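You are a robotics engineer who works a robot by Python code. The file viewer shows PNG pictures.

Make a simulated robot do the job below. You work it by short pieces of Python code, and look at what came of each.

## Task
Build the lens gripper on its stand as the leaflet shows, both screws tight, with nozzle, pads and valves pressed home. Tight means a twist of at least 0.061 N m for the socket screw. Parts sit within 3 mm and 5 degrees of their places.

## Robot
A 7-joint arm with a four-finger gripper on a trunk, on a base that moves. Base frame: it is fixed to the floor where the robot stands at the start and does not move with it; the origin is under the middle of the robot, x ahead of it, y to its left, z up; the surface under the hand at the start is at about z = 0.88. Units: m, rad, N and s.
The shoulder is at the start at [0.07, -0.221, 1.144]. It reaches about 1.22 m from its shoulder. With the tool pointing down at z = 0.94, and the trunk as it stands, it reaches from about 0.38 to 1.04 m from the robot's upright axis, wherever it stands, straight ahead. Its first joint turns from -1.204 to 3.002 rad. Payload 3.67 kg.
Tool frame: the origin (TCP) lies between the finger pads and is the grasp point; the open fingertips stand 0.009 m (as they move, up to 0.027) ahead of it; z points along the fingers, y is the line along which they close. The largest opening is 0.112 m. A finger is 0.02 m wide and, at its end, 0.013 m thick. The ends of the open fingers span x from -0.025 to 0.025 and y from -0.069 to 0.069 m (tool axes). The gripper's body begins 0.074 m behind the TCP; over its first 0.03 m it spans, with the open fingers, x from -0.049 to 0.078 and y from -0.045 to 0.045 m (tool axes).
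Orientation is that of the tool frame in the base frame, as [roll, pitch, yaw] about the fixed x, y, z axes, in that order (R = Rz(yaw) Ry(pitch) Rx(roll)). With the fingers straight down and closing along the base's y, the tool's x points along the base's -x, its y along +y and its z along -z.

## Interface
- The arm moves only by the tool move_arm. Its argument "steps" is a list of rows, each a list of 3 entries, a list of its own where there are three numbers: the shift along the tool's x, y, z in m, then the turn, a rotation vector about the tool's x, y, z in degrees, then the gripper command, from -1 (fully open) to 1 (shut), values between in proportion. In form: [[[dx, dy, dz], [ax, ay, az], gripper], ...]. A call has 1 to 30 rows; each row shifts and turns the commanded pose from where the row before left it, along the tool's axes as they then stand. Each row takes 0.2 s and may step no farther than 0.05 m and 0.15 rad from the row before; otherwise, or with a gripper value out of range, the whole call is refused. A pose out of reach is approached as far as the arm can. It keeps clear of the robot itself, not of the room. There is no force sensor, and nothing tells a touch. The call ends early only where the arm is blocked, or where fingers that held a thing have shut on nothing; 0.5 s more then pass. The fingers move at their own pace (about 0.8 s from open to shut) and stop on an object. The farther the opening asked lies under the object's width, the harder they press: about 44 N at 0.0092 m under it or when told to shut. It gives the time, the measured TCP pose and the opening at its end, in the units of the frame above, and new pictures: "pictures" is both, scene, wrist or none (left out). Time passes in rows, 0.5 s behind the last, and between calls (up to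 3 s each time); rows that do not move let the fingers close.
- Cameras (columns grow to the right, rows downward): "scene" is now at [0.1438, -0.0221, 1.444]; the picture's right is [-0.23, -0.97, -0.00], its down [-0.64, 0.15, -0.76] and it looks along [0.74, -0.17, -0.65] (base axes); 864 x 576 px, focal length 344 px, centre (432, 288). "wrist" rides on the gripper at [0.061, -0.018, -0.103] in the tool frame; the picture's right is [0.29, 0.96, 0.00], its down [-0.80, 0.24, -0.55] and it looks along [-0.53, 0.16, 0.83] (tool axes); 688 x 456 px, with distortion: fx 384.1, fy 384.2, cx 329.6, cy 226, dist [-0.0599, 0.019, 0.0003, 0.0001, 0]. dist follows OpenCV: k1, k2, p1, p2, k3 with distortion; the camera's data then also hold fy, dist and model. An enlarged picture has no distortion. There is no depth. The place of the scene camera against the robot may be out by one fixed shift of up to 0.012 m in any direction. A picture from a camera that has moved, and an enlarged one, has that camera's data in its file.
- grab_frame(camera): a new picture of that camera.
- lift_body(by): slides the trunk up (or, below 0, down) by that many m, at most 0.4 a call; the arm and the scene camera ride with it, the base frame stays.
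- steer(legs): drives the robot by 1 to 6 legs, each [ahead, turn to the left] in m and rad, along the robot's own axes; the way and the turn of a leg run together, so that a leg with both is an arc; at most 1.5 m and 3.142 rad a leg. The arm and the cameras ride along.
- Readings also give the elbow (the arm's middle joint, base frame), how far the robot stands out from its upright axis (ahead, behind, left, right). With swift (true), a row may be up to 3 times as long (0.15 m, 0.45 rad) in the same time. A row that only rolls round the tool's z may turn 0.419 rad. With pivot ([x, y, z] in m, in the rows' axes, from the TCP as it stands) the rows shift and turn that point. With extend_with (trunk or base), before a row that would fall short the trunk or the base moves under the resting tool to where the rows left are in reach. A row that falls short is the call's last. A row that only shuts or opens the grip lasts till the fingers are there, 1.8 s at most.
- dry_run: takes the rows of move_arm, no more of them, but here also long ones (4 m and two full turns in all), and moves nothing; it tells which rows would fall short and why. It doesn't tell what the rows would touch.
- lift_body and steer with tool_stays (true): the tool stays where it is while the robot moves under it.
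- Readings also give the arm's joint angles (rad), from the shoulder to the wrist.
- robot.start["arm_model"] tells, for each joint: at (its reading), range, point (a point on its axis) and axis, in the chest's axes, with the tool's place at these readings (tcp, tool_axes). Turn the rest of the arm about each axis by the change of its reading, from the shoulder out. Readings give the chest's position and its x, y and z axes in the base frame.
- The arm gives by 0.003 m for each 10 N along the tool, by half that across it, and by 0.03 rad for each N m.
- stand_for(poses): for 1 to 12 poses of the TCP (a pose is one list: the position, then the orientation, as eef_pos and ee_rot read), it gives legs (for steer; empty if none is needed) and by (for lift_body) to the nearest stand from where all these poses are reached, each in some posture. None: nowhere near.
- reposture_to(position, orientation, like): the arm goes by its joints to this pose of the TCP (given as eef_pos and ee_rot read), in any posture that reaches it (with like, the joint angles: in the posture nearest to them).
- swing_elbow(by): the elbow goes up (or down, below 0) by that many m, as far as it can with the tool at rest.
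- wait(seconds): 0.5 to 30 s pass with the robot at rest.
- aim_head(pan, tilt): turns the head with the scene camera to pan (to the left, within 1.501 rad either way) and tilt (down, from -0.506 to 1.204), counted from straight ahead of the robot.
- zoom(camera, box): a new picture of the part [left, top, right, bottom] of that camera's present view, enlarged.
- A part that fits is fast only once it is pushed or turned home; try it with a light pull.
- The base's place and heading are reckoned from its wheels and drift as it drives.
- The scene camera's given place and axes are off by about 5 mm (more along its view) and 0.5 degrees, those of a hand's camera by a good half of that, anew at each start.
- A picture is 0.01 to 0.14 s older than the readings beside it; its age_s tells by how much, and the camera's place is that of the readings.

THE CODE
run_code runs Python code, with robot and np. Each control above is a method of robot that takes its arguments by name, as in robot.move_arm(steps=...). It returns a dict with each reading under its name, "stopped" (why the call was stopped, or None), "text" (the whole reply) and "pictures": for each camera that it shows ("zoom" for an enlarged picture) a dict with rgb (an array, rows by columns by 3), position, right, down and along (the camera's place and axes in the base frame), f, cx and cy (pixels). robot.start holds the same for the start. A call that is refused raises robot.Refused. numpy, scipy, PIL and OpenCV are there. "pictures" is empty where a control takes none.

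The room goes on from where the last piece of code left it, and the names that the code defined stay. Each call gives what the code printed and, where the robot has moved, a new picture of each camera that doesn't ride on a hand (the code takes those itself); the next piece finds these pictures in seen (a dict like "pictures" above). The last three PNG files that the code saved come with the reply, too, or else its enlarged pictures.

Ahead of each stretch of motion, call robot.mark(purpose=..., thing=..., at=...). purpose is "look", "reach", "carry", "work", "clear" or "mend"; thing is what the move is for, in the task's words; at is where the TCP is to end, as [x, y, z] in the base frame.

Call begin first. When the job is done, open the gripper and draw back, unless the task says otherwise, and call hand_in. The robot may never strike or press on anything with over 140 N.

Request:
begin()

```text
The code runs in /workdir/runs/start0.
clock: 0.0
eef_pos: [0.6245, 0.1338, 1.207]
ee_rot: [3.141, 0.001, -3.141]
opening: 0.1121
joint angles: [2.772, -0.093, 0.642, 1.696, -0.168, -1.098, 0.71]
elbow: [0.2819, -0.1521, 1.6129]
trunk travel left (down, up): [-0.592, 0.248]
robot x, y, heading: [0.0023, 0.0004, 0.003]
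stands out: [0.691, 0.28, 0.3, 0.3]
chest position: [0.0004, -0.0003, 1.1443]
chest axes: [[1.0, 0.0, -0.0001], [0.0, 1.0, 0.0001], [0.0001, -0.0001, 1.0]]
head pan, tilt: [-0.23, 0.714]
at 0 s; pictures: scene
```

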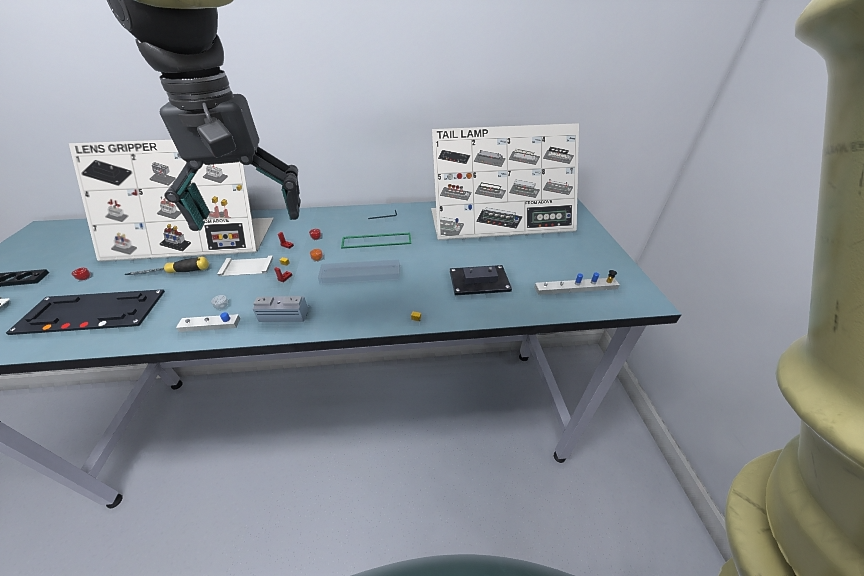

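```python
import pprint
from PIL import Image
s=robot.start
print({k:(v if k not in('pictures',) else None) for k,v in s.items()})
for k,v in s['pictures'].items(): print(k,{a:b for a,b in v.items() if a!='rgb'})
r=robot.zoom(camera='scene',box=[60,130,270,270])
print({a:b for a,b in r['pictures']['zoom'].items() if a!='rgb'}, r['pictures']['zoom']['rgb'].shape)
r=robot.grab_frame(camera='wrist')
print({a:b for a,b in r['pictures']['wrist'].items() if a!='rgb'})
Image.fromarray(r['pictures']['wrist']['rgb']).save('w.png')
r=robot.zoom(camera='scene',box=[60,130,270,270])
Image.fromarray(r['pictures']['zoom']['rgb']).save('z.png')
```

```text
{'stopped': None, 'text': 'clock: 0.0\neef_pos: [0.6245, 0.1338, 1.207]\nee_rot: [3.141, 0.001, -3.141]\nopening: 0.1121\njoint angles: [2.772, -0.093, 0.642, 1.696, -0.168, -1.098, 0.71]\nelbow: [0.2819, -0.1521, 1.6129]\ntrunk travel left (down, up): [-0.592, 0.248]\nrobot x, y, heading: [0.0023, 0.0004, 0.003]\nstands out: [0.691, 0.28, 0.3, 0.3]\nchest position: [0.0004, -0.0003, 1.1443]\nchest axes: [[1.0, 0.0, -0.0001], [0.0, 1.0, 0.0001], [0.0001, -0.0001, 1.0]]\nhead pan, tilt: [-0.23, 0.714]', 'clock': 0.0, 'eef_pos': [0.6245, 0.1338, 1.207], 'ee_rot': [3.141, 0.001, -3.141], 'opening': 0.1121, 'joint angles': [2.772, -0.093, 0.642, 1.696, -0.168, -1.098, 0.71], 'elbow': [0.2819, -0.1521, 1.6129], 'trunk travel left (down, up)': [-0.592, 0.248], 'robot x, y, heading': [0.0023, 0.0004, 0.003], 'stands out': [0.691, 0.28, 0.3, 0.3], 'chest position': [0.0004, -0.0003, 1.1443], 'chest axes': [[1.0, 0.0, -0.0001], [0.0, 1.0, 0.0001], [0.0001, -0.0001, 1.0]], 'head pan, tilt': [-0.23, 0.714], 'pictures': None, 'arm_model': {'at': [2.77158, -0.0918, 0.64298, 1.69698, -0.16738, -1.09851, 0.71035], 'range': [[-1.15192, 2.96706], [-0.40143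, 2.56563], [-2.56563, 2.56563], [0.03491, 2.51327], [-2.86234, 2.86234], [-2.00713, 2.00713], [-3.00197, 3.00197]], 'point': [[0.0698, -0.136, 0.0001], [0.0698, -0.2213, 0.0001], [0.126, -0.207, 0.145], [0.2836, -0.1518, 0.4705], [0.4037, -0.0565, 0.4327], [0.6241, 0.133, 0.2843], [0.6241, 0.133, 0.2293]], 'axis': [[0.0, -1.0, 0.0001], [0.9324, 0.0, -0.3615], [0.36, 0.0918, 0.9284], [-0.5855, 0.797, 0.1482], [0.6753, 0.5807, -0.4548], [0.6521, -0.7582, 0.0002], [0.0002, 0.0, -1.0]], 'slides': [False, False, False, False, False, False, False], 'tcp': [0.6242, 0.133, 0.0628], 'tool_axes': [[-1.0, 0.0, -0.0002], [0.0, 1.0, 0.0], [0.0002, 0.0, -1.0]]}}
scene {'position': array([ 0.1438, -0.0221,  1.444 ]), 'right': array([-2.288e-01, -9.735e-01, -1.000e-04]), 'down': array([-0.6375,  0.1499, -0.7558]), 'along': array([ 0.7357, -0.1728, -0.6548]), 'f': 343.7, 'cx': 432.0, 'cy': 288.0, 'age_s': 0.052}
wrist {'position': array([0.564 , 0.1136, 1.3107]), 'right': array([-2.882e-01,  9.576e-01, -5.000e-04]), 'down': array([0.7976, 0.2403, 0.5531]), 'along': array([ 0.5298,  0.159 , -0.8331]), 'f': 384.1, 'cx': 329.6, 'cy': 226.0, 'fy': 384.2, 'dist': array([-0.0599,  0.019 ,  0.0003,  0.0001,  0.    ]), 'model': 'radial', 'age_s': 0.053}
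{'position': array([ 0.1438, -0.0221,  1.444 ]), 'right': array([-2.288e-01, -9.735e-01, -1.000e-04]), 'down': array([-0.6375,  0.1499, -0.7558]), 'along': array([ 0.7357, -0.1728, -0.6548]), 'f': 1414.3, 'cx': 1530.5, 'cy': 650.1, 'age_s': 0.052} (576, 864, 3)
{'position': array([0.564 , 0.1136, 1.3107]), 'right': array([-2.882e-01,  9.576e-01, -5.000e-04]), 'down': array([0.7976, 0.2403, 0.5531]), 'along': array([ 0.5298,  0.159 , -0.8331]), 'f': 384.1, 'cx': 329.6, 'cy': 226.0, 'fy': 384.2, 'dist': array([-0.0599,  0.019 ,  0.0003,  0.0001,  0.    ]), 'model': 'radial', 'age_s': 0.053}
at 0 s; pictures: w.png, z.png
```

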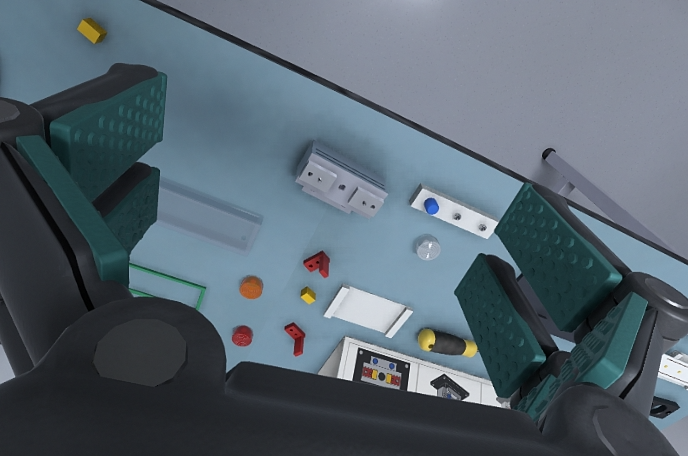

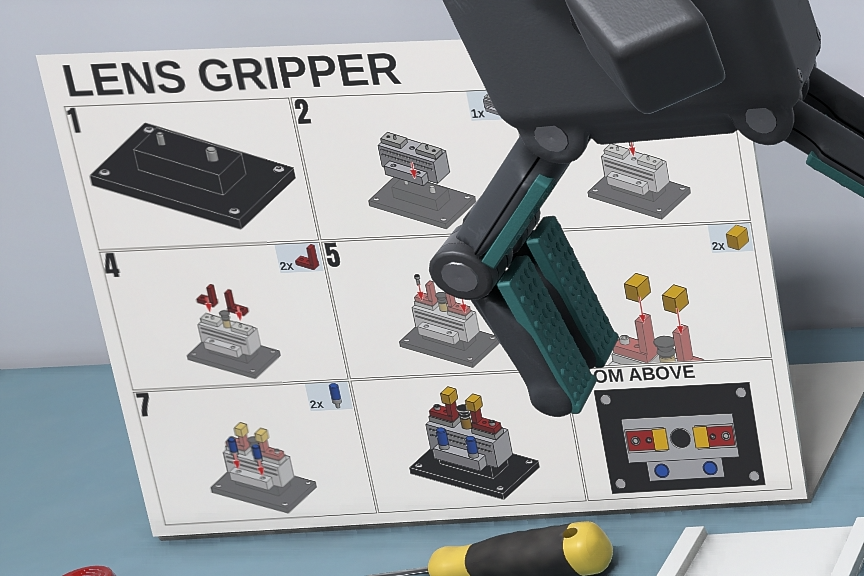

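```python
import cv2
from scipy.spatial.transform import Rotation as Rot
def Z(cam,box,name=None):
    r=robot.zoom(camera=cam,box=[int(round(b)) for b in box])
    p=r['pictures']['zoom']
    if name: Image.fromarray(p['rgb']).save(name)
    return p
zA=Z('scene',[435,240,630,320],'a.png')
zB=Z('scene',[170,275,320,340],'b.png')
zC=Z('scene',[255,200,425,295],'c.png')
```

```text
at 0 s; pictures: a.png, b.png, c.png
```

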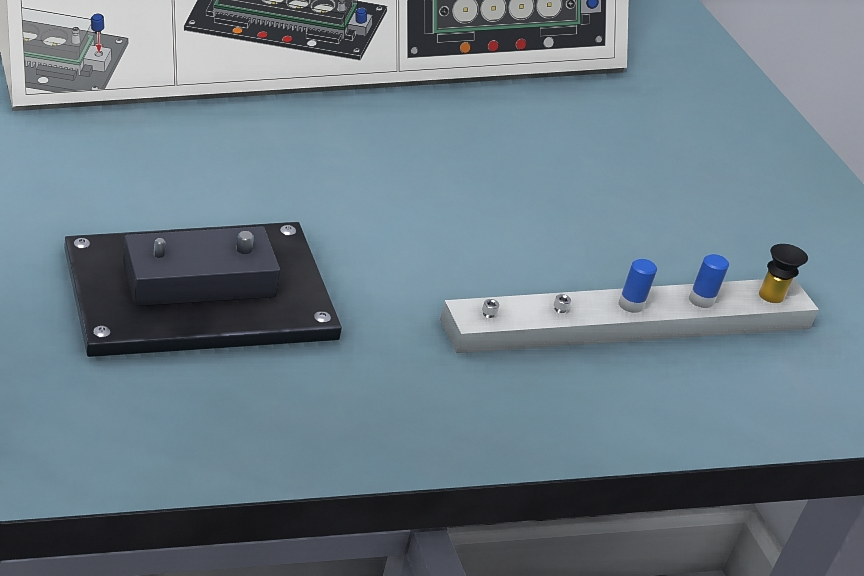

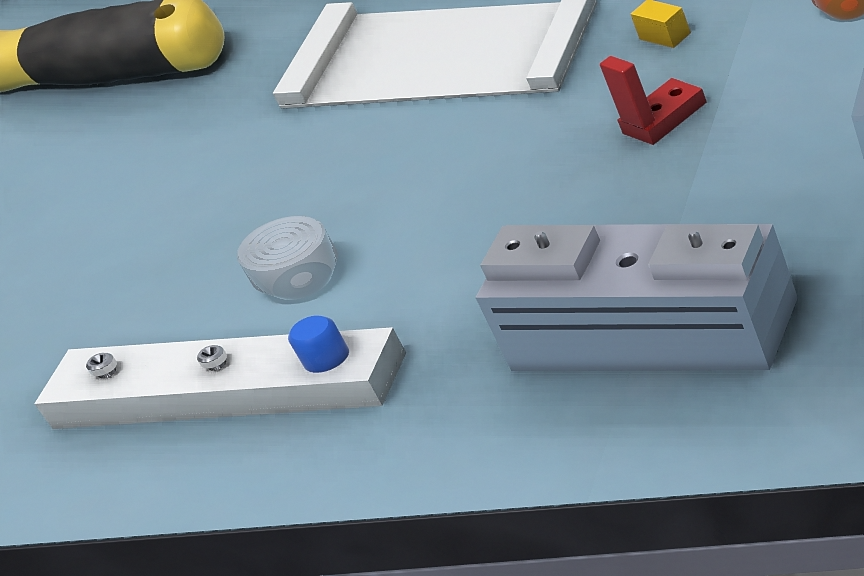

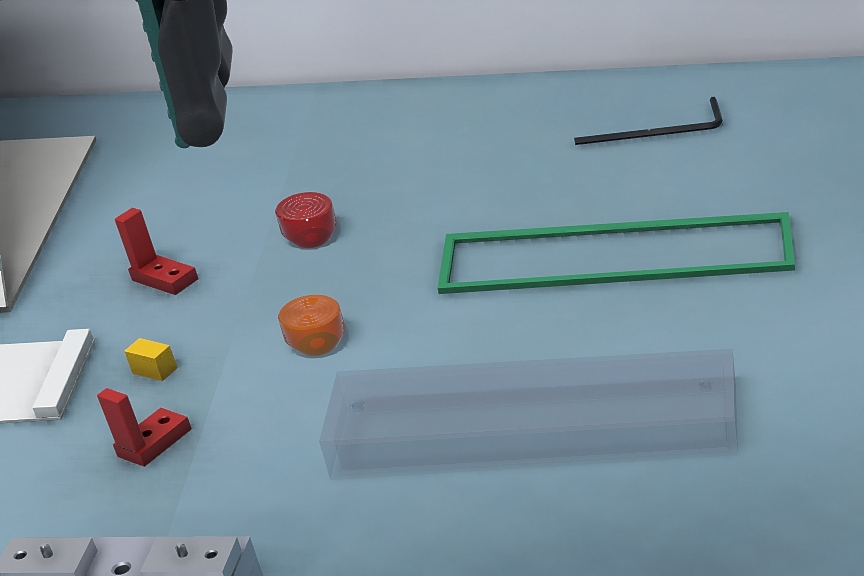

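```python
Z('scene',[75,150,180,200],'a.png')
Z('scene',[85,185,190,260],'b.png')
Z('scene',[150,195,255,260],'c.png')
```

```text
at 0 s; pictures: a.png, b.png, c.png
```

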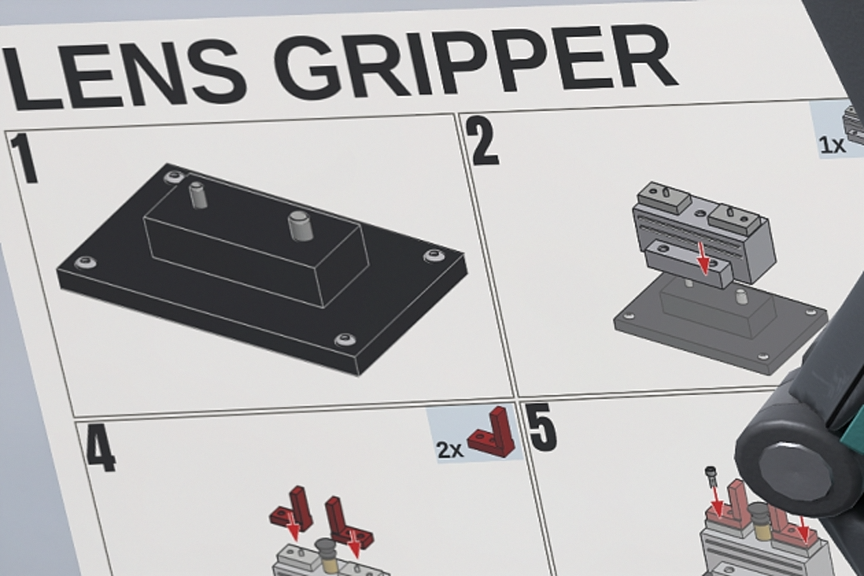

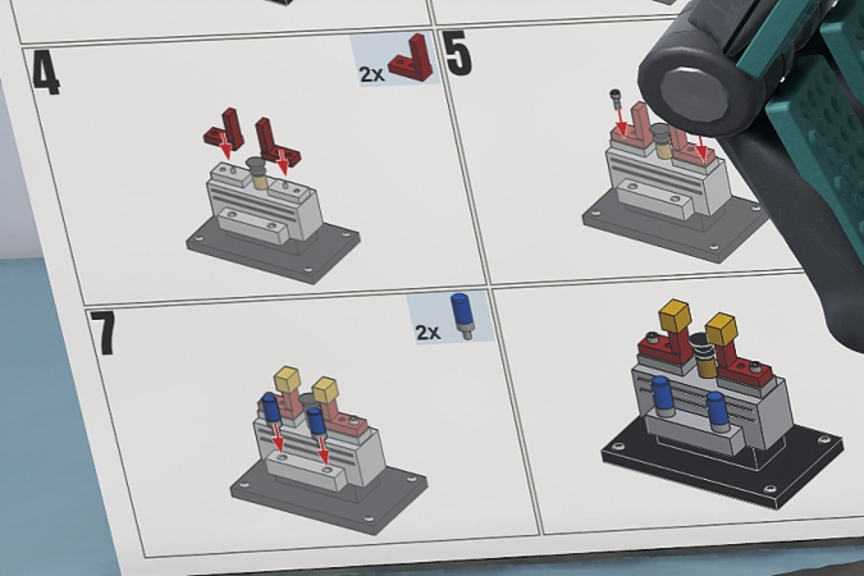

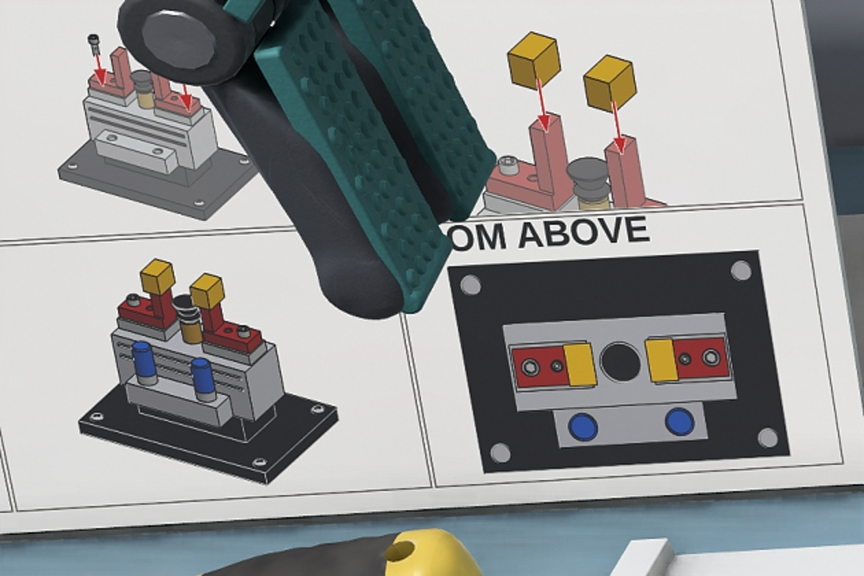

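```python
def ray(p,u,v):
    if 'dist' in p and p.get('dist') is not None:
        K=np.array([[p['f'],0,p['cx']],[0,p.get('fy',p['f']),p['cy']],[0,0,1]])
        xy=cv2.undistortPoints(np.array([[[u,v]]],float),K,np.array(p['dist']))[0,0]
    else:
        xy=[(u-p['cx'])/p['f'],(v-p['cy'])/p.get('fy',p['f'])]
    d=p['along']+xy[0]*p['right']+xy[1]*p['down']
    return np.array(p['position']),d/np.linalg.norm(d)
def bp(p,u,v,z):
    o,d=ray(p,u,v); return o+d*(z-o[2])/d[2]
def proj(p,X):
    X=np.atleast_2d(X)-p['position']
    c=np.stack([X@p['right'],X@p['down'],X@p['along']],1)
    if p.get('dist') is not None:
        K=np.array([[p['f'],0,p['cx']],[0,p.get('fy',p['f']),p['cy']],[0,0,1]])
        return cv2.projectPoints(c,np.zeros(3),np.zeros(3),K,np.array(p['dist']))[0][:,0]
    return np.stack([p['cx']+p['f']*c[:,0]/c[:,2],p['cy']+p.get('fy',p['f'])*c[:,1]/c[:,2]],1)
def tri(obs):
    A=np.zeros((3,3));b=np.zeros(3);rs=[]
    for p,u,v in obs:
        o,d=ray(p,u,v);M=np.eye(3)-np.outer(d,d);A+=M;b+=M@o;rs.append((o,M))
    X=np.linalg.solve(A,b)
    return X,[float(np.linalg.norm(M@(X-o))) for o,M in rs]
np.set_printoptions(precision=4,suppress=True,linewidth=150)
for n,p,pts in [('plate',zA,[(88,356),(341,339)]),('rack',zA,[(457,352),(813,327)]),('body',zB,[(511,371),(769,369),(797,295)]),('key',zC,[(575,142),(720,124),(713,98)]),('jaws',zC,[(175,293),(143,466)]),('pad',zC,[(160,380)])]:
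    print(n,[bp(p,u,v,.88) for u,v in pts])
print(bp(s['pictures']['scene'],416,318,.88))
zBody=Z('scene',[245,280,320,330],'a.png')
zStand=Z('scene',[440,250,520,303],'b.png')
zRack=Z('scene',[530,252,626,310],'c.png')
```

```text
plate [array([ 0.7379, -0.2191,  0.88  ]), array([ 0.7192, -0.3607,  0.88  ])]
rack [array([ 0.6944, -0.4188,  0.88  ]), array([ 0.6678, -0.6238,  0.88  ])]
body [array([0.7533, 0.2352, 0.88  ]), array([0.7314, 0.1372, 0.88  ]), array([0.7716, 0.128 , 0.88  ])]
key [array([ 1.1611, -0.0469,  0.88  ]), array([ 1.163 , -0.1412,  0.88  ]), array([ 1.1988, -0.142 ,  0.88  ])]
jaws [array([1.0415, 0.1902, 0.88  ]), array([0.8852, 0.1941, 0.88  ])]
pad [array([0.9579, 0.1917, 0.88  ])]
[ 0.6843 -0.1116  0.88  ]
at 0 s; pictures: a.png, b.png, c.png
```

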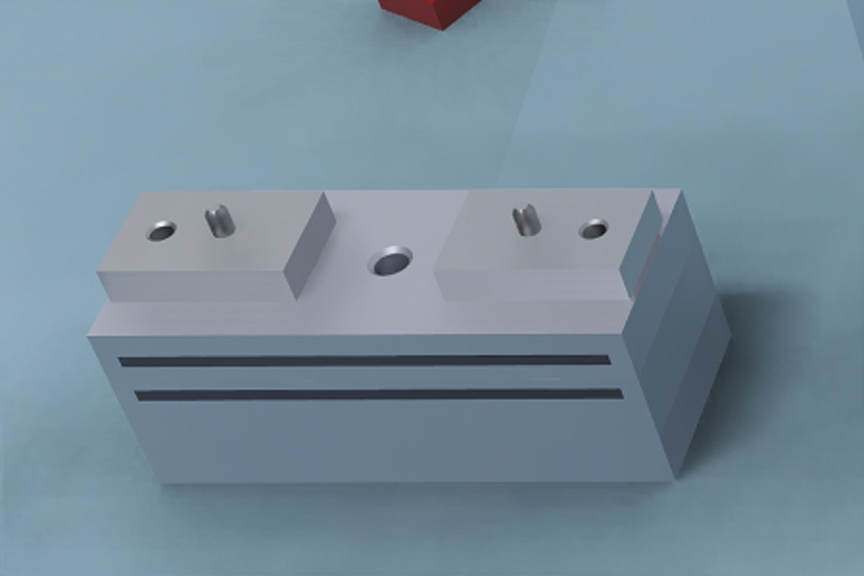

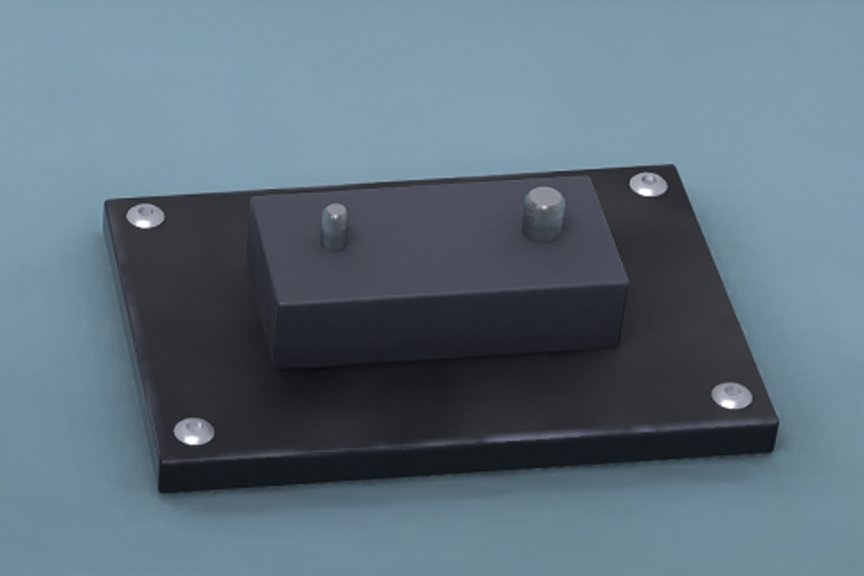

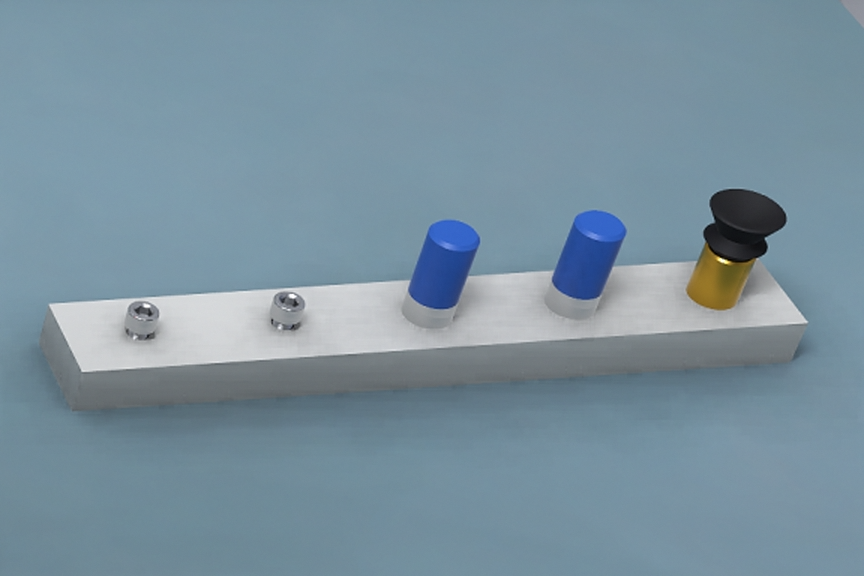

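```python
wBody=Z('wrist',[280,130,405,225],'a.png')
wJ=Z('wrist',[240,240,400,365],'b.png')
wPad=Z('wrist',[35,0,150,76],'c.png')
for p in (wBody,wJ,wPad): print({a:b for a,b in p.items() if a!='rgb'},p['rgb'].shape)
```

```text
{'position': array([0.564 , 0.1136, 1.3107]), 'right': array([-0.2882,  0.9576, -0.0005]), 'down': array([0.7976, 0.2403, 0.5531]), 'along': array([ 0.5298,  0.159 , -0.8331]), 'f': 1817.6, 'cx': 282.4, 'cy': 456.7, 'age_s': 0.053} (452, 688, 3)
{'position': array([0.564 , 0.1136, 1.3107]), 'right': array([-0.2882,  0.9576, -0.0005]), 'down': array([0.7976, 0.2403, 0.5531]), 'along': array([ 0.5298,  0.159 , -0.8331]), 'f': 1373.8, 'cx': 378.7, 'cy': -50.0, 'age_s': 0.053} (452, 688, 3)
{'position': array([0.564 , 0.1136, 1.3107]), 'right': array([-0.2882,  0.9576, -0.0005]), 'down': array([0.7976, 0.2403, 0.5531]), 'along': array([ 0.5298,  0.159 , -0.8331]), 'f': 2099.1, 'cx': 1685.3, 'cy': 1289.1, 'age_s': 0.053} (452, 688, 3)
at 0 s; pictures: a.png, b.png, c.png
```

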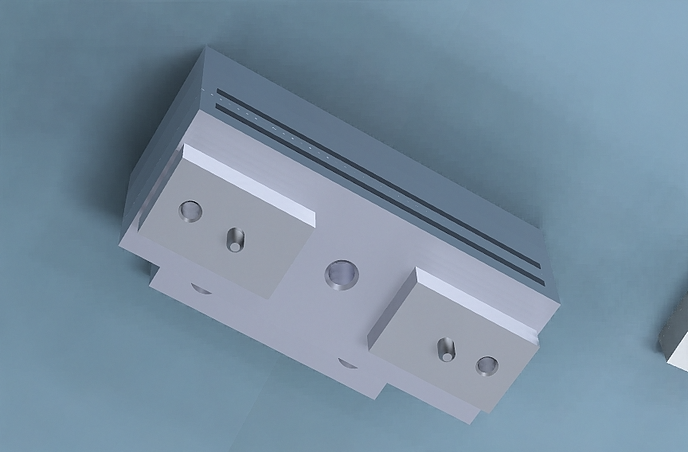

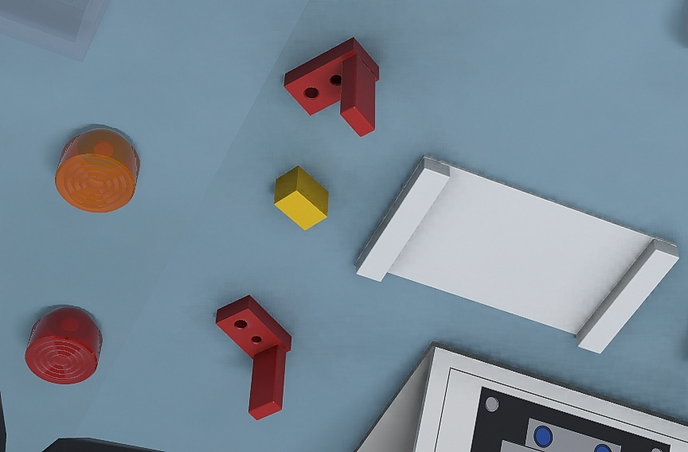

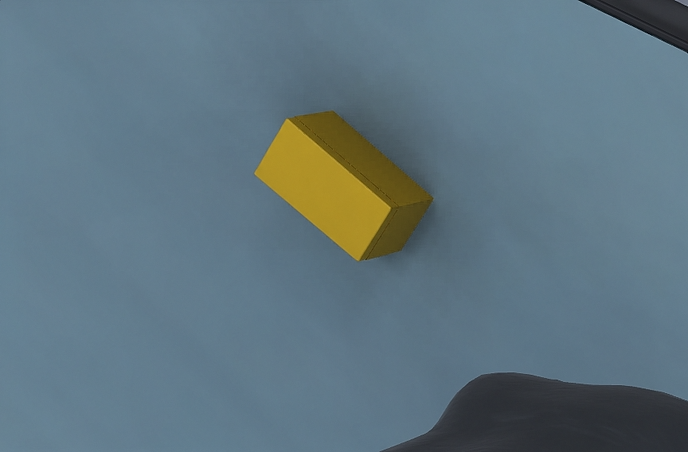

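```python
sG=Z('scene',[140,85,330,240],'a.png')
wF1=Z('wrist',[0,40,300,320],'b.png')
wF2=Z('wrist',[420,170,688,440],'c.png')
```

```text
at 0 s; pictures: a.png, b.png, c.png
```

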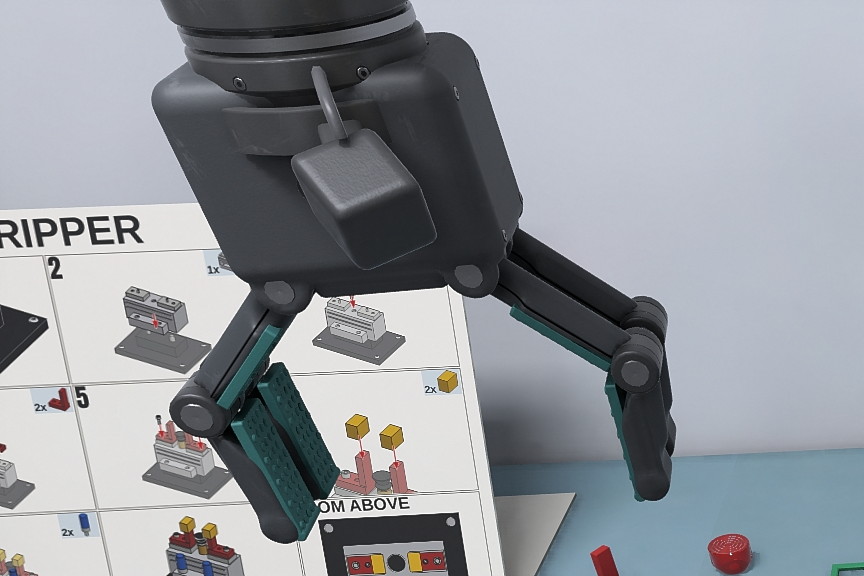

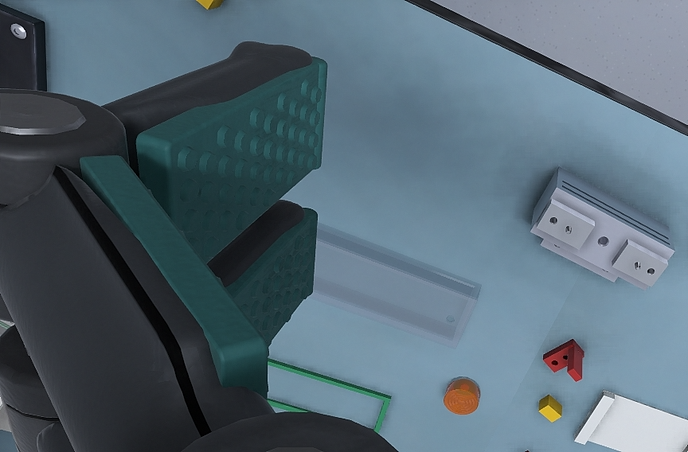

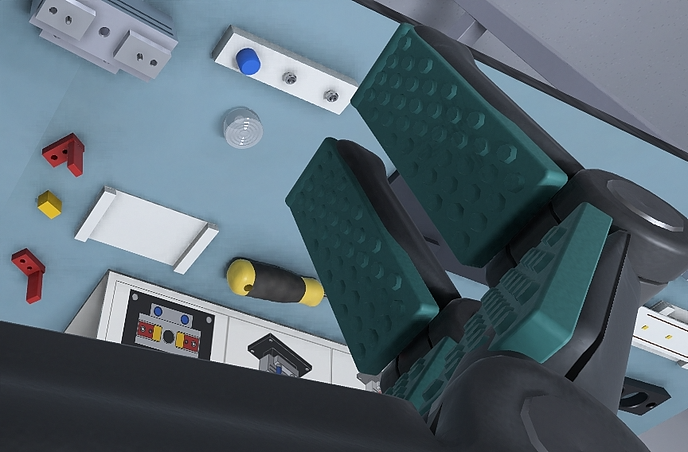

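```python
def RR(rpy): return Rot.from_euler('xyz',rpy).as_matrix()
T0=np.array(s['eef_pos']);R0=RR(s['ee_rot'])
def totool(p,T,R):
    q=dict(p);q['position']=R.T@(p['position']-T)
    for k in('right','down','along'): q[k]=R.T@p[k]
    return q
def bpl(p,u,v,n,c):
    o,d=ray(p,u,v);n=np.array(n,float);return o+d*(c-n@o)/(n@d)
q1=totool(wF1,T0,R0);q2=totool(wF2,T0,R0)
print(q1['position'],q1['right'],q1['down'],q1['along'])
for uv in [(326,60),(321,166),(316,210),(312,292),(168,140)]: print(bpl(q1,*uv,[0,1,0],-.056))
for uv in [(403,23),(351,103),(327,138),(286,200),(548,178),(466,265),(415,315),(362,372)]: print(bpl(q2,*uv,[0,1,0],.056))
# body features scene<->wrist
pairs={'holeL':((161,231),(487,366)),'holeR':((594,229),(190,211)),'mid':((390,261),(341,274)),'topNL':((88,337),(560,304)),'topNR':((623,333),(198,109)),'topFR':((682,188),(118,245)),'botNR':((677,481),(206,45)),'slLnl':((97,271),(538,347)),'slLnr':((283,270),(417,283)),'slRnr':((619,267),(183,157))}
for k,(a,b) in pairs.items(): print(k,*tri([(zBody,*a),(wBody,*b)]))
qg=totool(sG,T0,R0)
for n,uv in dict(jL0=(279,293),jR0=(470,276),jL1=(197,417),jR1=(635,373)).items(): print(n,bpl(qg,*uv,[1,0,0],.027))
print(bpl(totool(robot.grab_frame(camera='wrist')['pictures']['wrist'],T0,R0),140,350,[1,0,0],.028))
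Z('scene',[195,160,255,200],'a.png')
Z('scene',[135,178,195,225],'b.png')
Z('scene',[355,195,415,232],'c.png')
```

```text
[ 0.0604 -0.0201 -0.1038] [0.2876 0.9578 0.0008] [-0.7983  0.2402 -0.5522] [-0.5291  0.1582  0.8337]
[ 0.0269 -0.056   0.0035]
[ 0.007  -0.056   0.0041]
[-0.0018 -0.056   0.0027]
[-0.0219 -0.056   0.0031]
[ 0.0284 -0.056  -0.0425]
[0.0254 0.056  0.0052]
[0.0054 0.056  0.0051]
[-0.0047  0.056   0.0055]
[-0.0245  0.056   0.0056]
[ 0.0252  0.056  -0.0405]
[ 0.0072  0.056  -0.0406]
[-0.0059  0.056  -0.0401]
[-0.0224  0.056  -0.0402]
holeL [0.7653 0.2227 0.9328] [0.002758750951321859, 0.002758750951321775]
holeR [0.7473 0.1432 0.9318] [0.003076530227352034, 0.00307653022735197]
mid [0.7562 0.1829 0.9243] [0.0028649517639862897, 0.0028649517639863387]
topNL [0.7485 0.2361 0.924 ] [0.0027597917525998454, 0.0027597917525998884]
topNR [0.7262 0.1389 0.9233] [0.0031535735939273116, 0.0031535735939271854]
topFR [0.7649 0.1298 0.9237] [0.0031850783420090574, 0.0031850783420090296]
botNR [0.7264 0.139  0.8828] [0.003481466058613128, 0.003481466058613129]
slLnl [0.7569 0.2328 0.9325] [0.002580050181812508, 0.0025800501818124505]
slLnr [0.7494 0.1993 0.932 ] [0.0028481513074627156, 0.002848151307462739]
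slRnr [0.7346 0.138  0.9323] [0.00324846300953519, 0.0032484630095351076]
jL0 [ 0.027   0.0247 -0.083 ]
jR0 [ 0.027  -0.032  -0.0836]
jL1 [ 0.027   0.065  -0.0454]
jR1 [ 0.027  -0.0733 -0.0464]
[ 0.028  -0.0286 -0.0812]
at 0 s; pictures: a.png, b.png, c.png
```

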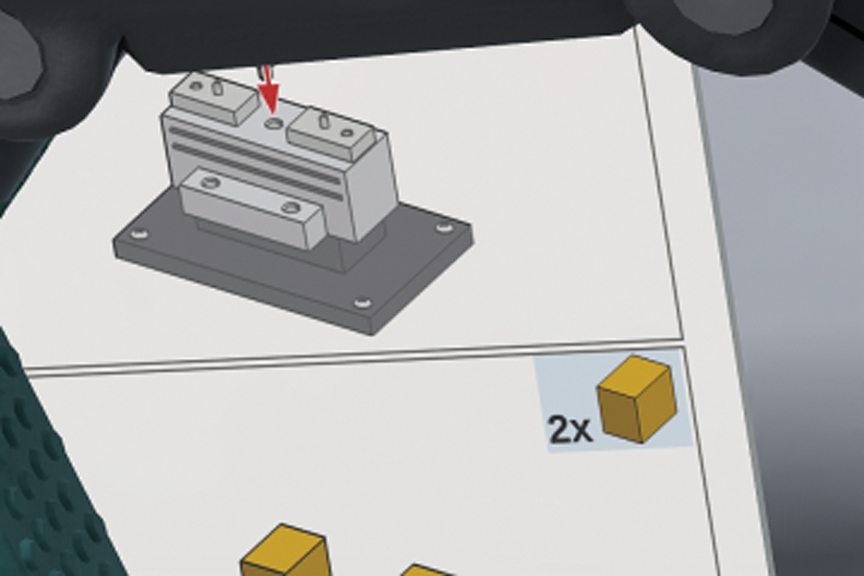

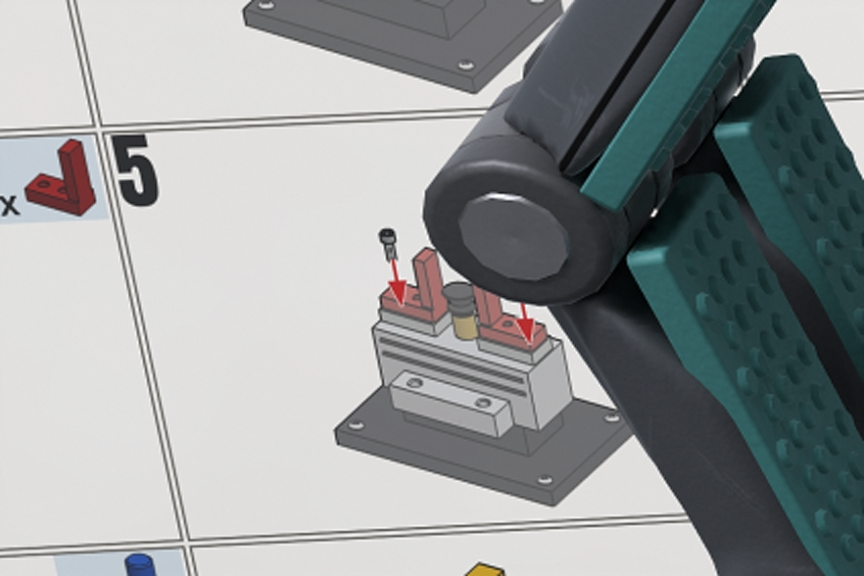

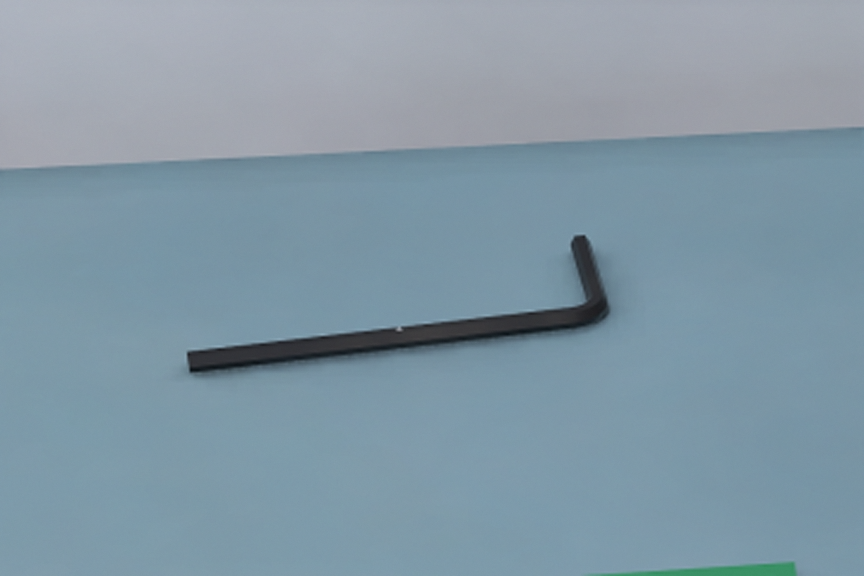

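```python
Z('scene',[425,118,590,242],'a.png')
def Rdown(psi):
    a=np.radians(psi);x=np.array([np.cos(a),np.sin(a),0]);z=np.array([0,0,-1.]);return np.stack([x,np.cross(z,x),z],1)
def rpy(R): return Rot.from_matrix(R).as_euler('xyz')
def pose(p,psi): return [float(v) for v in list(p)+list(rpy(Rdown(psi)))]
print(robot.stand_for(poses=[pose([1.06,.2,.92],180),pose([.756,.183,.93],257),pose([.68,-.6,.94],180),pose([.69,-.11,.91],180),pose([1.165,-.09,.907],90),pose([.77,-.3,1.05],180)]))
Z('scene',[0,250,130,340],'b.png')
```

```text
{'stopped': None, 'text': 'legs: [[0.0, 0.588], [0.2704, 0.0], [0.0, -0.588]]\nby: 0.0', 'legs': [[0.0, 0.588], [0.2704, 0.0], [0.0, -0.588]], 'by': 0.0, 'pictures': {}}
at 0 s; pictures: scene, a.png, b.png
```

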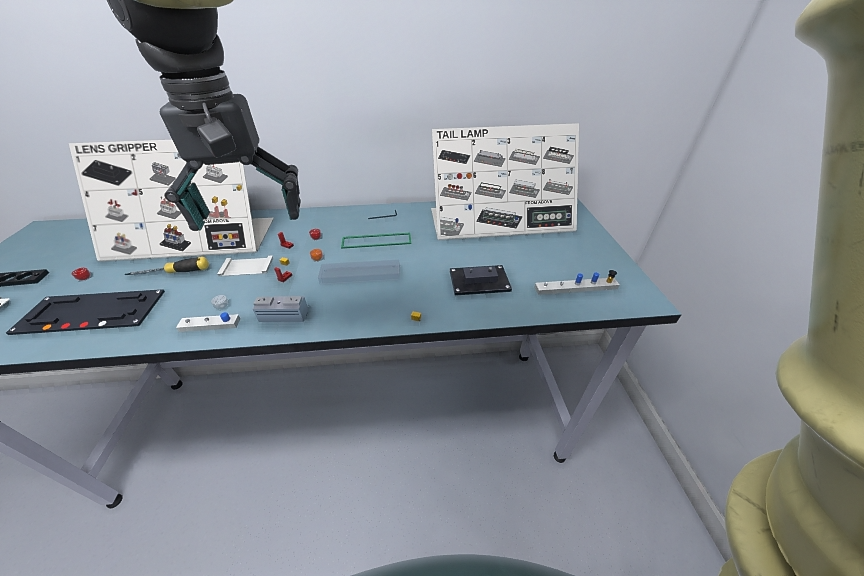

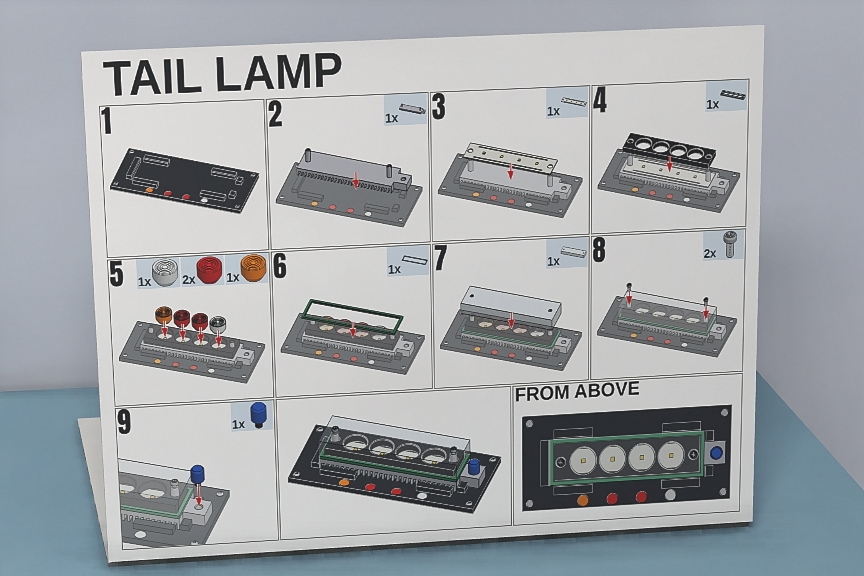

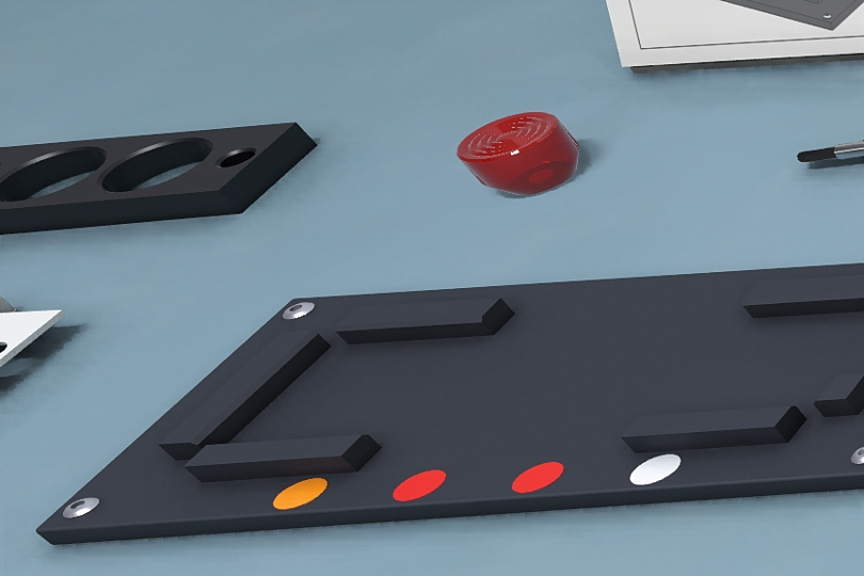

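```python
from scipy.optimize import least_squares
AM=s['arm_model'];q0=np.array(AM['at']);QR=np.array(AM['range'])
def fk(q,chest=np.array([0,0,1.1443]),pts=False):
    R=np.eye(3);t=np.zeros(3);P=[]
    for i in range(7):
        a=np.array(AM['axis'][i]);a=a/np.linalg.norm(a);p=np.array(AM['point'][i])
        P.append(R@p+t+chest)
        Ri=Rot.from_rotvec(a*(q[i]-q0[i])).as_matrix()
        t=R@(p-Ri@p)+t;R=R@Ri
    T=R@np.array(AM['tcp'])+t+chest;Rt=R@np.array(AM['tool_axes']).T
    return (T,Rt,P) if pts else (T,Rt)
def ik(p,R,qi,chest):
    def f(q):
        T,Rt=fk(q,chest);return np.r_[(T-p)*10,Rot.from_matrix(R.T@Rt).as_rotvec()*3,(q-qi)*.02]
    o=least_squares(f,np.clip(qi,QR[:,0]+.06,QR[:,1]-.06),bounds=(QR[:,0]+.05,QR[:,1]-.05))
    return o.x,np.linalg.norm(o.fun[:6])
for bx in (.17,.21):
    print(bx)
    for n,p,psi in [('jawfar',[1.06,.2,.92],230),('body',[.756,.183,.93],257),('noz',[.68,-.6,.94],172),('pad',[.69,-.11,.91],180),('key',[1.165,-.09,.907],90),('stand',[.77,-.3,1.0],172),('stand',[.77,-.3,1.0],82),('stand',[.77,-.3,1.0],262)]:
        print(n,*ik(np.array(p),Rdown(psi),q0,np.array([bx,0,1.1443])))
sc=s['pictures']['scene']
print([bp(sc,*uv,.88) for uv in [(0,365),(340,341),(680,315)]],[bp(sc,*uv,0) for uv in [(115,503),(560,460)]])
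```

```text
0.17
jawfar [ 1.9961 -0.2513  0.5782  0.9549 -0.4756 -1.1178 -0.1778] 0.0003620370602731292
body [ 2.3564 -0.1217  0.7803  1.8641 -0.7081 -0.735  -0.1082] 0.00014477779068905108
noz [ 2.8849  0.6414 -0.4935  2.0543 -0.708  -0.6421  0.0427] 0.00026550386412230306
pad [ 2.6156 -0.0164  0.266   2.3289 -0.384  -0.3209  0.6054] 0.0002347103927916438
key [ 1.9802 -0.0978  0.126   0.8884 -0.0863 -1.0926  1.7504] 0.0003577014475033577
stand [ 2.7414  0.3179  0.0263  2.1493 -0.5171 -0.6467  0.4634] 0.00017420085151294127
stand [ 2.7087 -0.0479 -0.2031  2.1492  0.2318 -0.5876  1.3509] 0.00015232226329993067
stand [ 2.6796  0.6695  0.2824  2.1492 -0.9828 -0.9115 -0.7094] 0.0002847375594827018
0.21
jawfar [ 2.0664 -0.2284  0.5994  1.119  -0.4917 -1.0403 -0.1143] 0.00025817409881467824
body [ 2.3969 -0.1334  0.8021  1.9446 -0.7169 -0.6915 -0.0434] 0.0001414694664926805
noz [ 2.9171  0.5882 -0.5858  2.1262 -0.6469 -0.5747 -0.0422] 0.0003364993358801082
pad [ 2.6534 -0.042   0.2744  2.4153 -0.362  -0.2607  0.6132] 0.0002578217088096897
key [ 2.0751 -0.1222  0.0833  1.0825 -0.0167 -0.9888  1.7271] 0.0002566291723600475
stand [ 2.7974  0.3087 -0.0061  2.241  -0.5229 -0.6044  0.4695] 0.00019503583360294004
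stand [ 2.7572 -0.0541 -0.2135  2.2408  0.2494 -0.5478  1.3172] 0.0001629408291294148
stand [ 2.7474  0.6858  0.2397  2.2408 -1.0092 -0.8926 -0.6697] 0.00029736895351942965
[array([0.7464, 0.7201, 0.88  ]), array([0.6547, 0.059 , 0.88  ]), array([ 0.5548, -0.7039,  0.88  ])] [array([0.8456, 1.0266, 0.    ]), array([ 0.6071, -0.6655,  0.    ])]
at 0 s; pictures: none, as the robot has not moved
```

```python
LOG=[]
robot.mark(purpose='reach',thing='gripper body',at=[0.785,0.134,1.207])
r=robot.steer(legs=[[0.16,0.0]])
print(r['text'])
last=r
def W(name=None):
    p=robot.grab_frame(camera='wrist')['pictures']['wrist']
    if name: Image.fromarray(p['rgb']).save(name)
    return p
w1=W('a.png')
T=np.array(r['eef_pos']);R=RR(r['ee_rot']);q=totool(w1,T,R);print(q['position'],q['right'],q['down'],q['along'])
print(fk(np.array(r['joint angles']),np.array(r['chest position']))[0],w1['position'],r['pictures']['scene']['position'])
```

```text
clock: 1.9
eef_pos: [0.7863, 0.1321, 1.2073]
ee_rot: [3.141, 0.001, -3.141]
opening: 0.1121
joint angles: [2.772, -0.093, 0.642, 1.696, -0.168, -1.098, 0.71]
elbow: [0.4468, -0.1511, 1.6159]
trunk travel left (down, up): [-0.592, 0.248]
robot x, y, heading: [0.1613, 0.0029, 0.0]
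stands out: [0.69, 0.28, 0.3, 0.3]
chest position: [0.1611, -0.0, 1.1448]
chest axes: [[1.0, -0.0007, 0.0004], [0.0007, 1.0, 0.0001], [-0.0004, -0.0001, 1.0]]
head pan, tilt: [-0.23, 0.714]
[ 0.0616 -0.018  -0.1037] [0.2876 0.9578 0.0013] [-0.7969  0.24   -0.5545] [-0.5314  0.1585  0.8322]
[0.786  0.133  1.2078] [0.7246 0.114  1.3109] [ 0.3047 -0.022   1.4441]
at 2 s; pictures: scene, a.png
```

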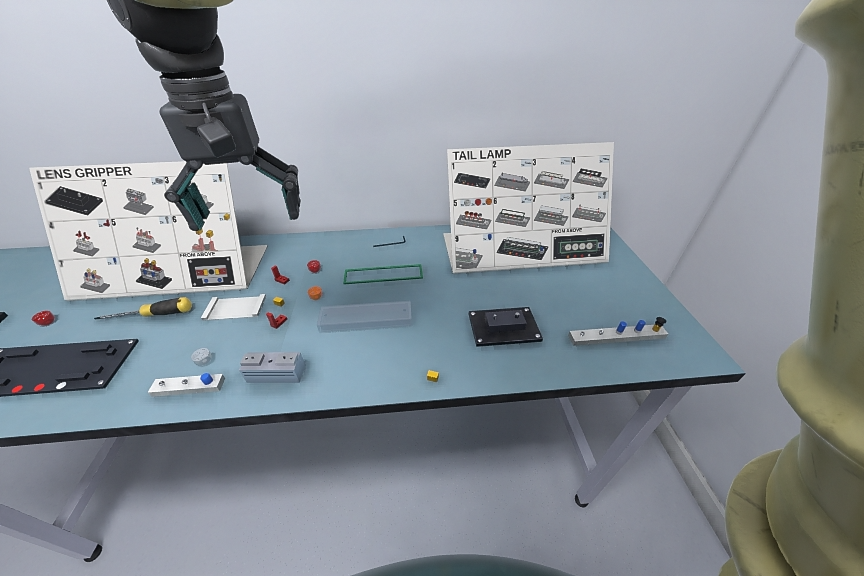

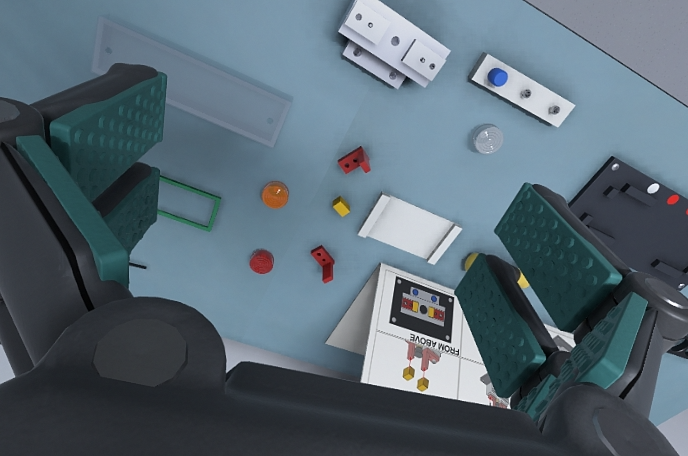

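```python
Z('scene',[110,170,230,260],'a.png')
wBody2=Z('wrist',[320,0,470,98],'b.png')
wJ2=Z('wrist',[250,135,430,295],'c.png')
zBody2=Z('scene',[230,340,315,395]);zStand2=Z('scene',[460,296,552,356]);zRack2=Z('scene',[565,298,675,368])
```

```text
at 2 s; pictures: a.png, b.png, c.png
```

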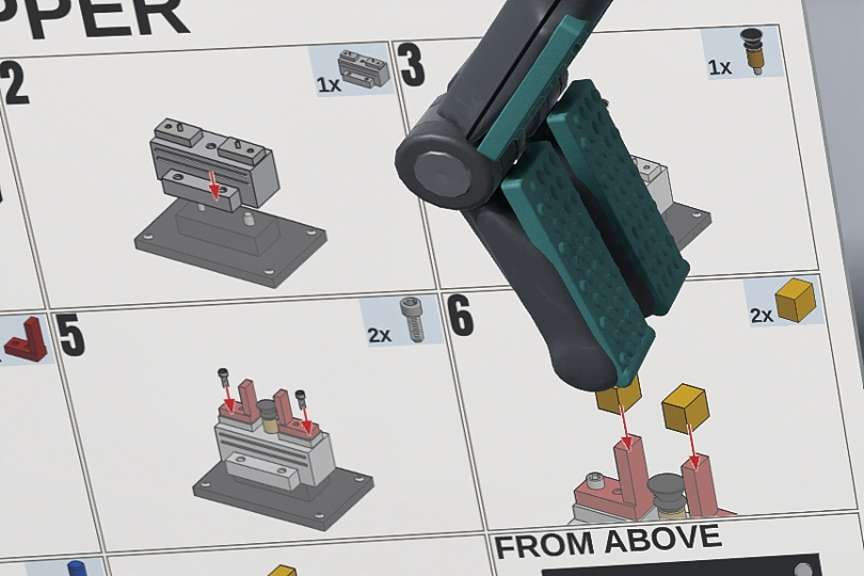

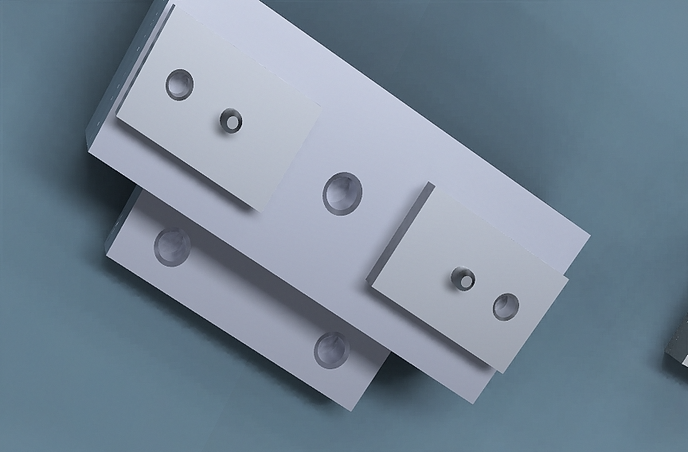

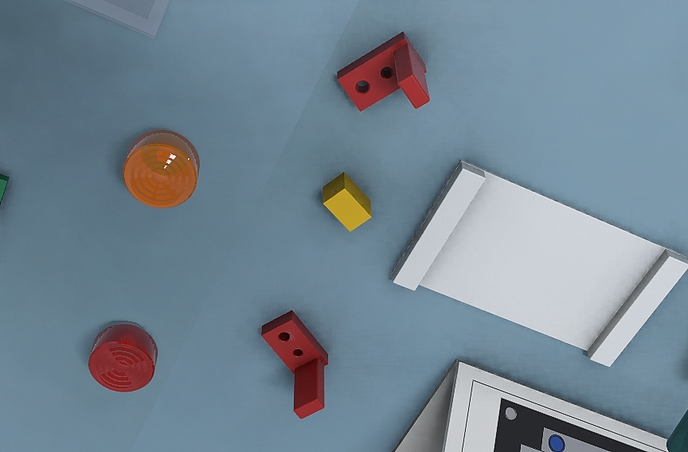

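```python
for p,n in ((zBody2,'a.png'),(zStand2,'b.png'),(zRack2,'c.png')): Image.fromarray(p['rgb']).save(n)
```

```text
at 2 s; pictures: a.png, b.png, c.png
```

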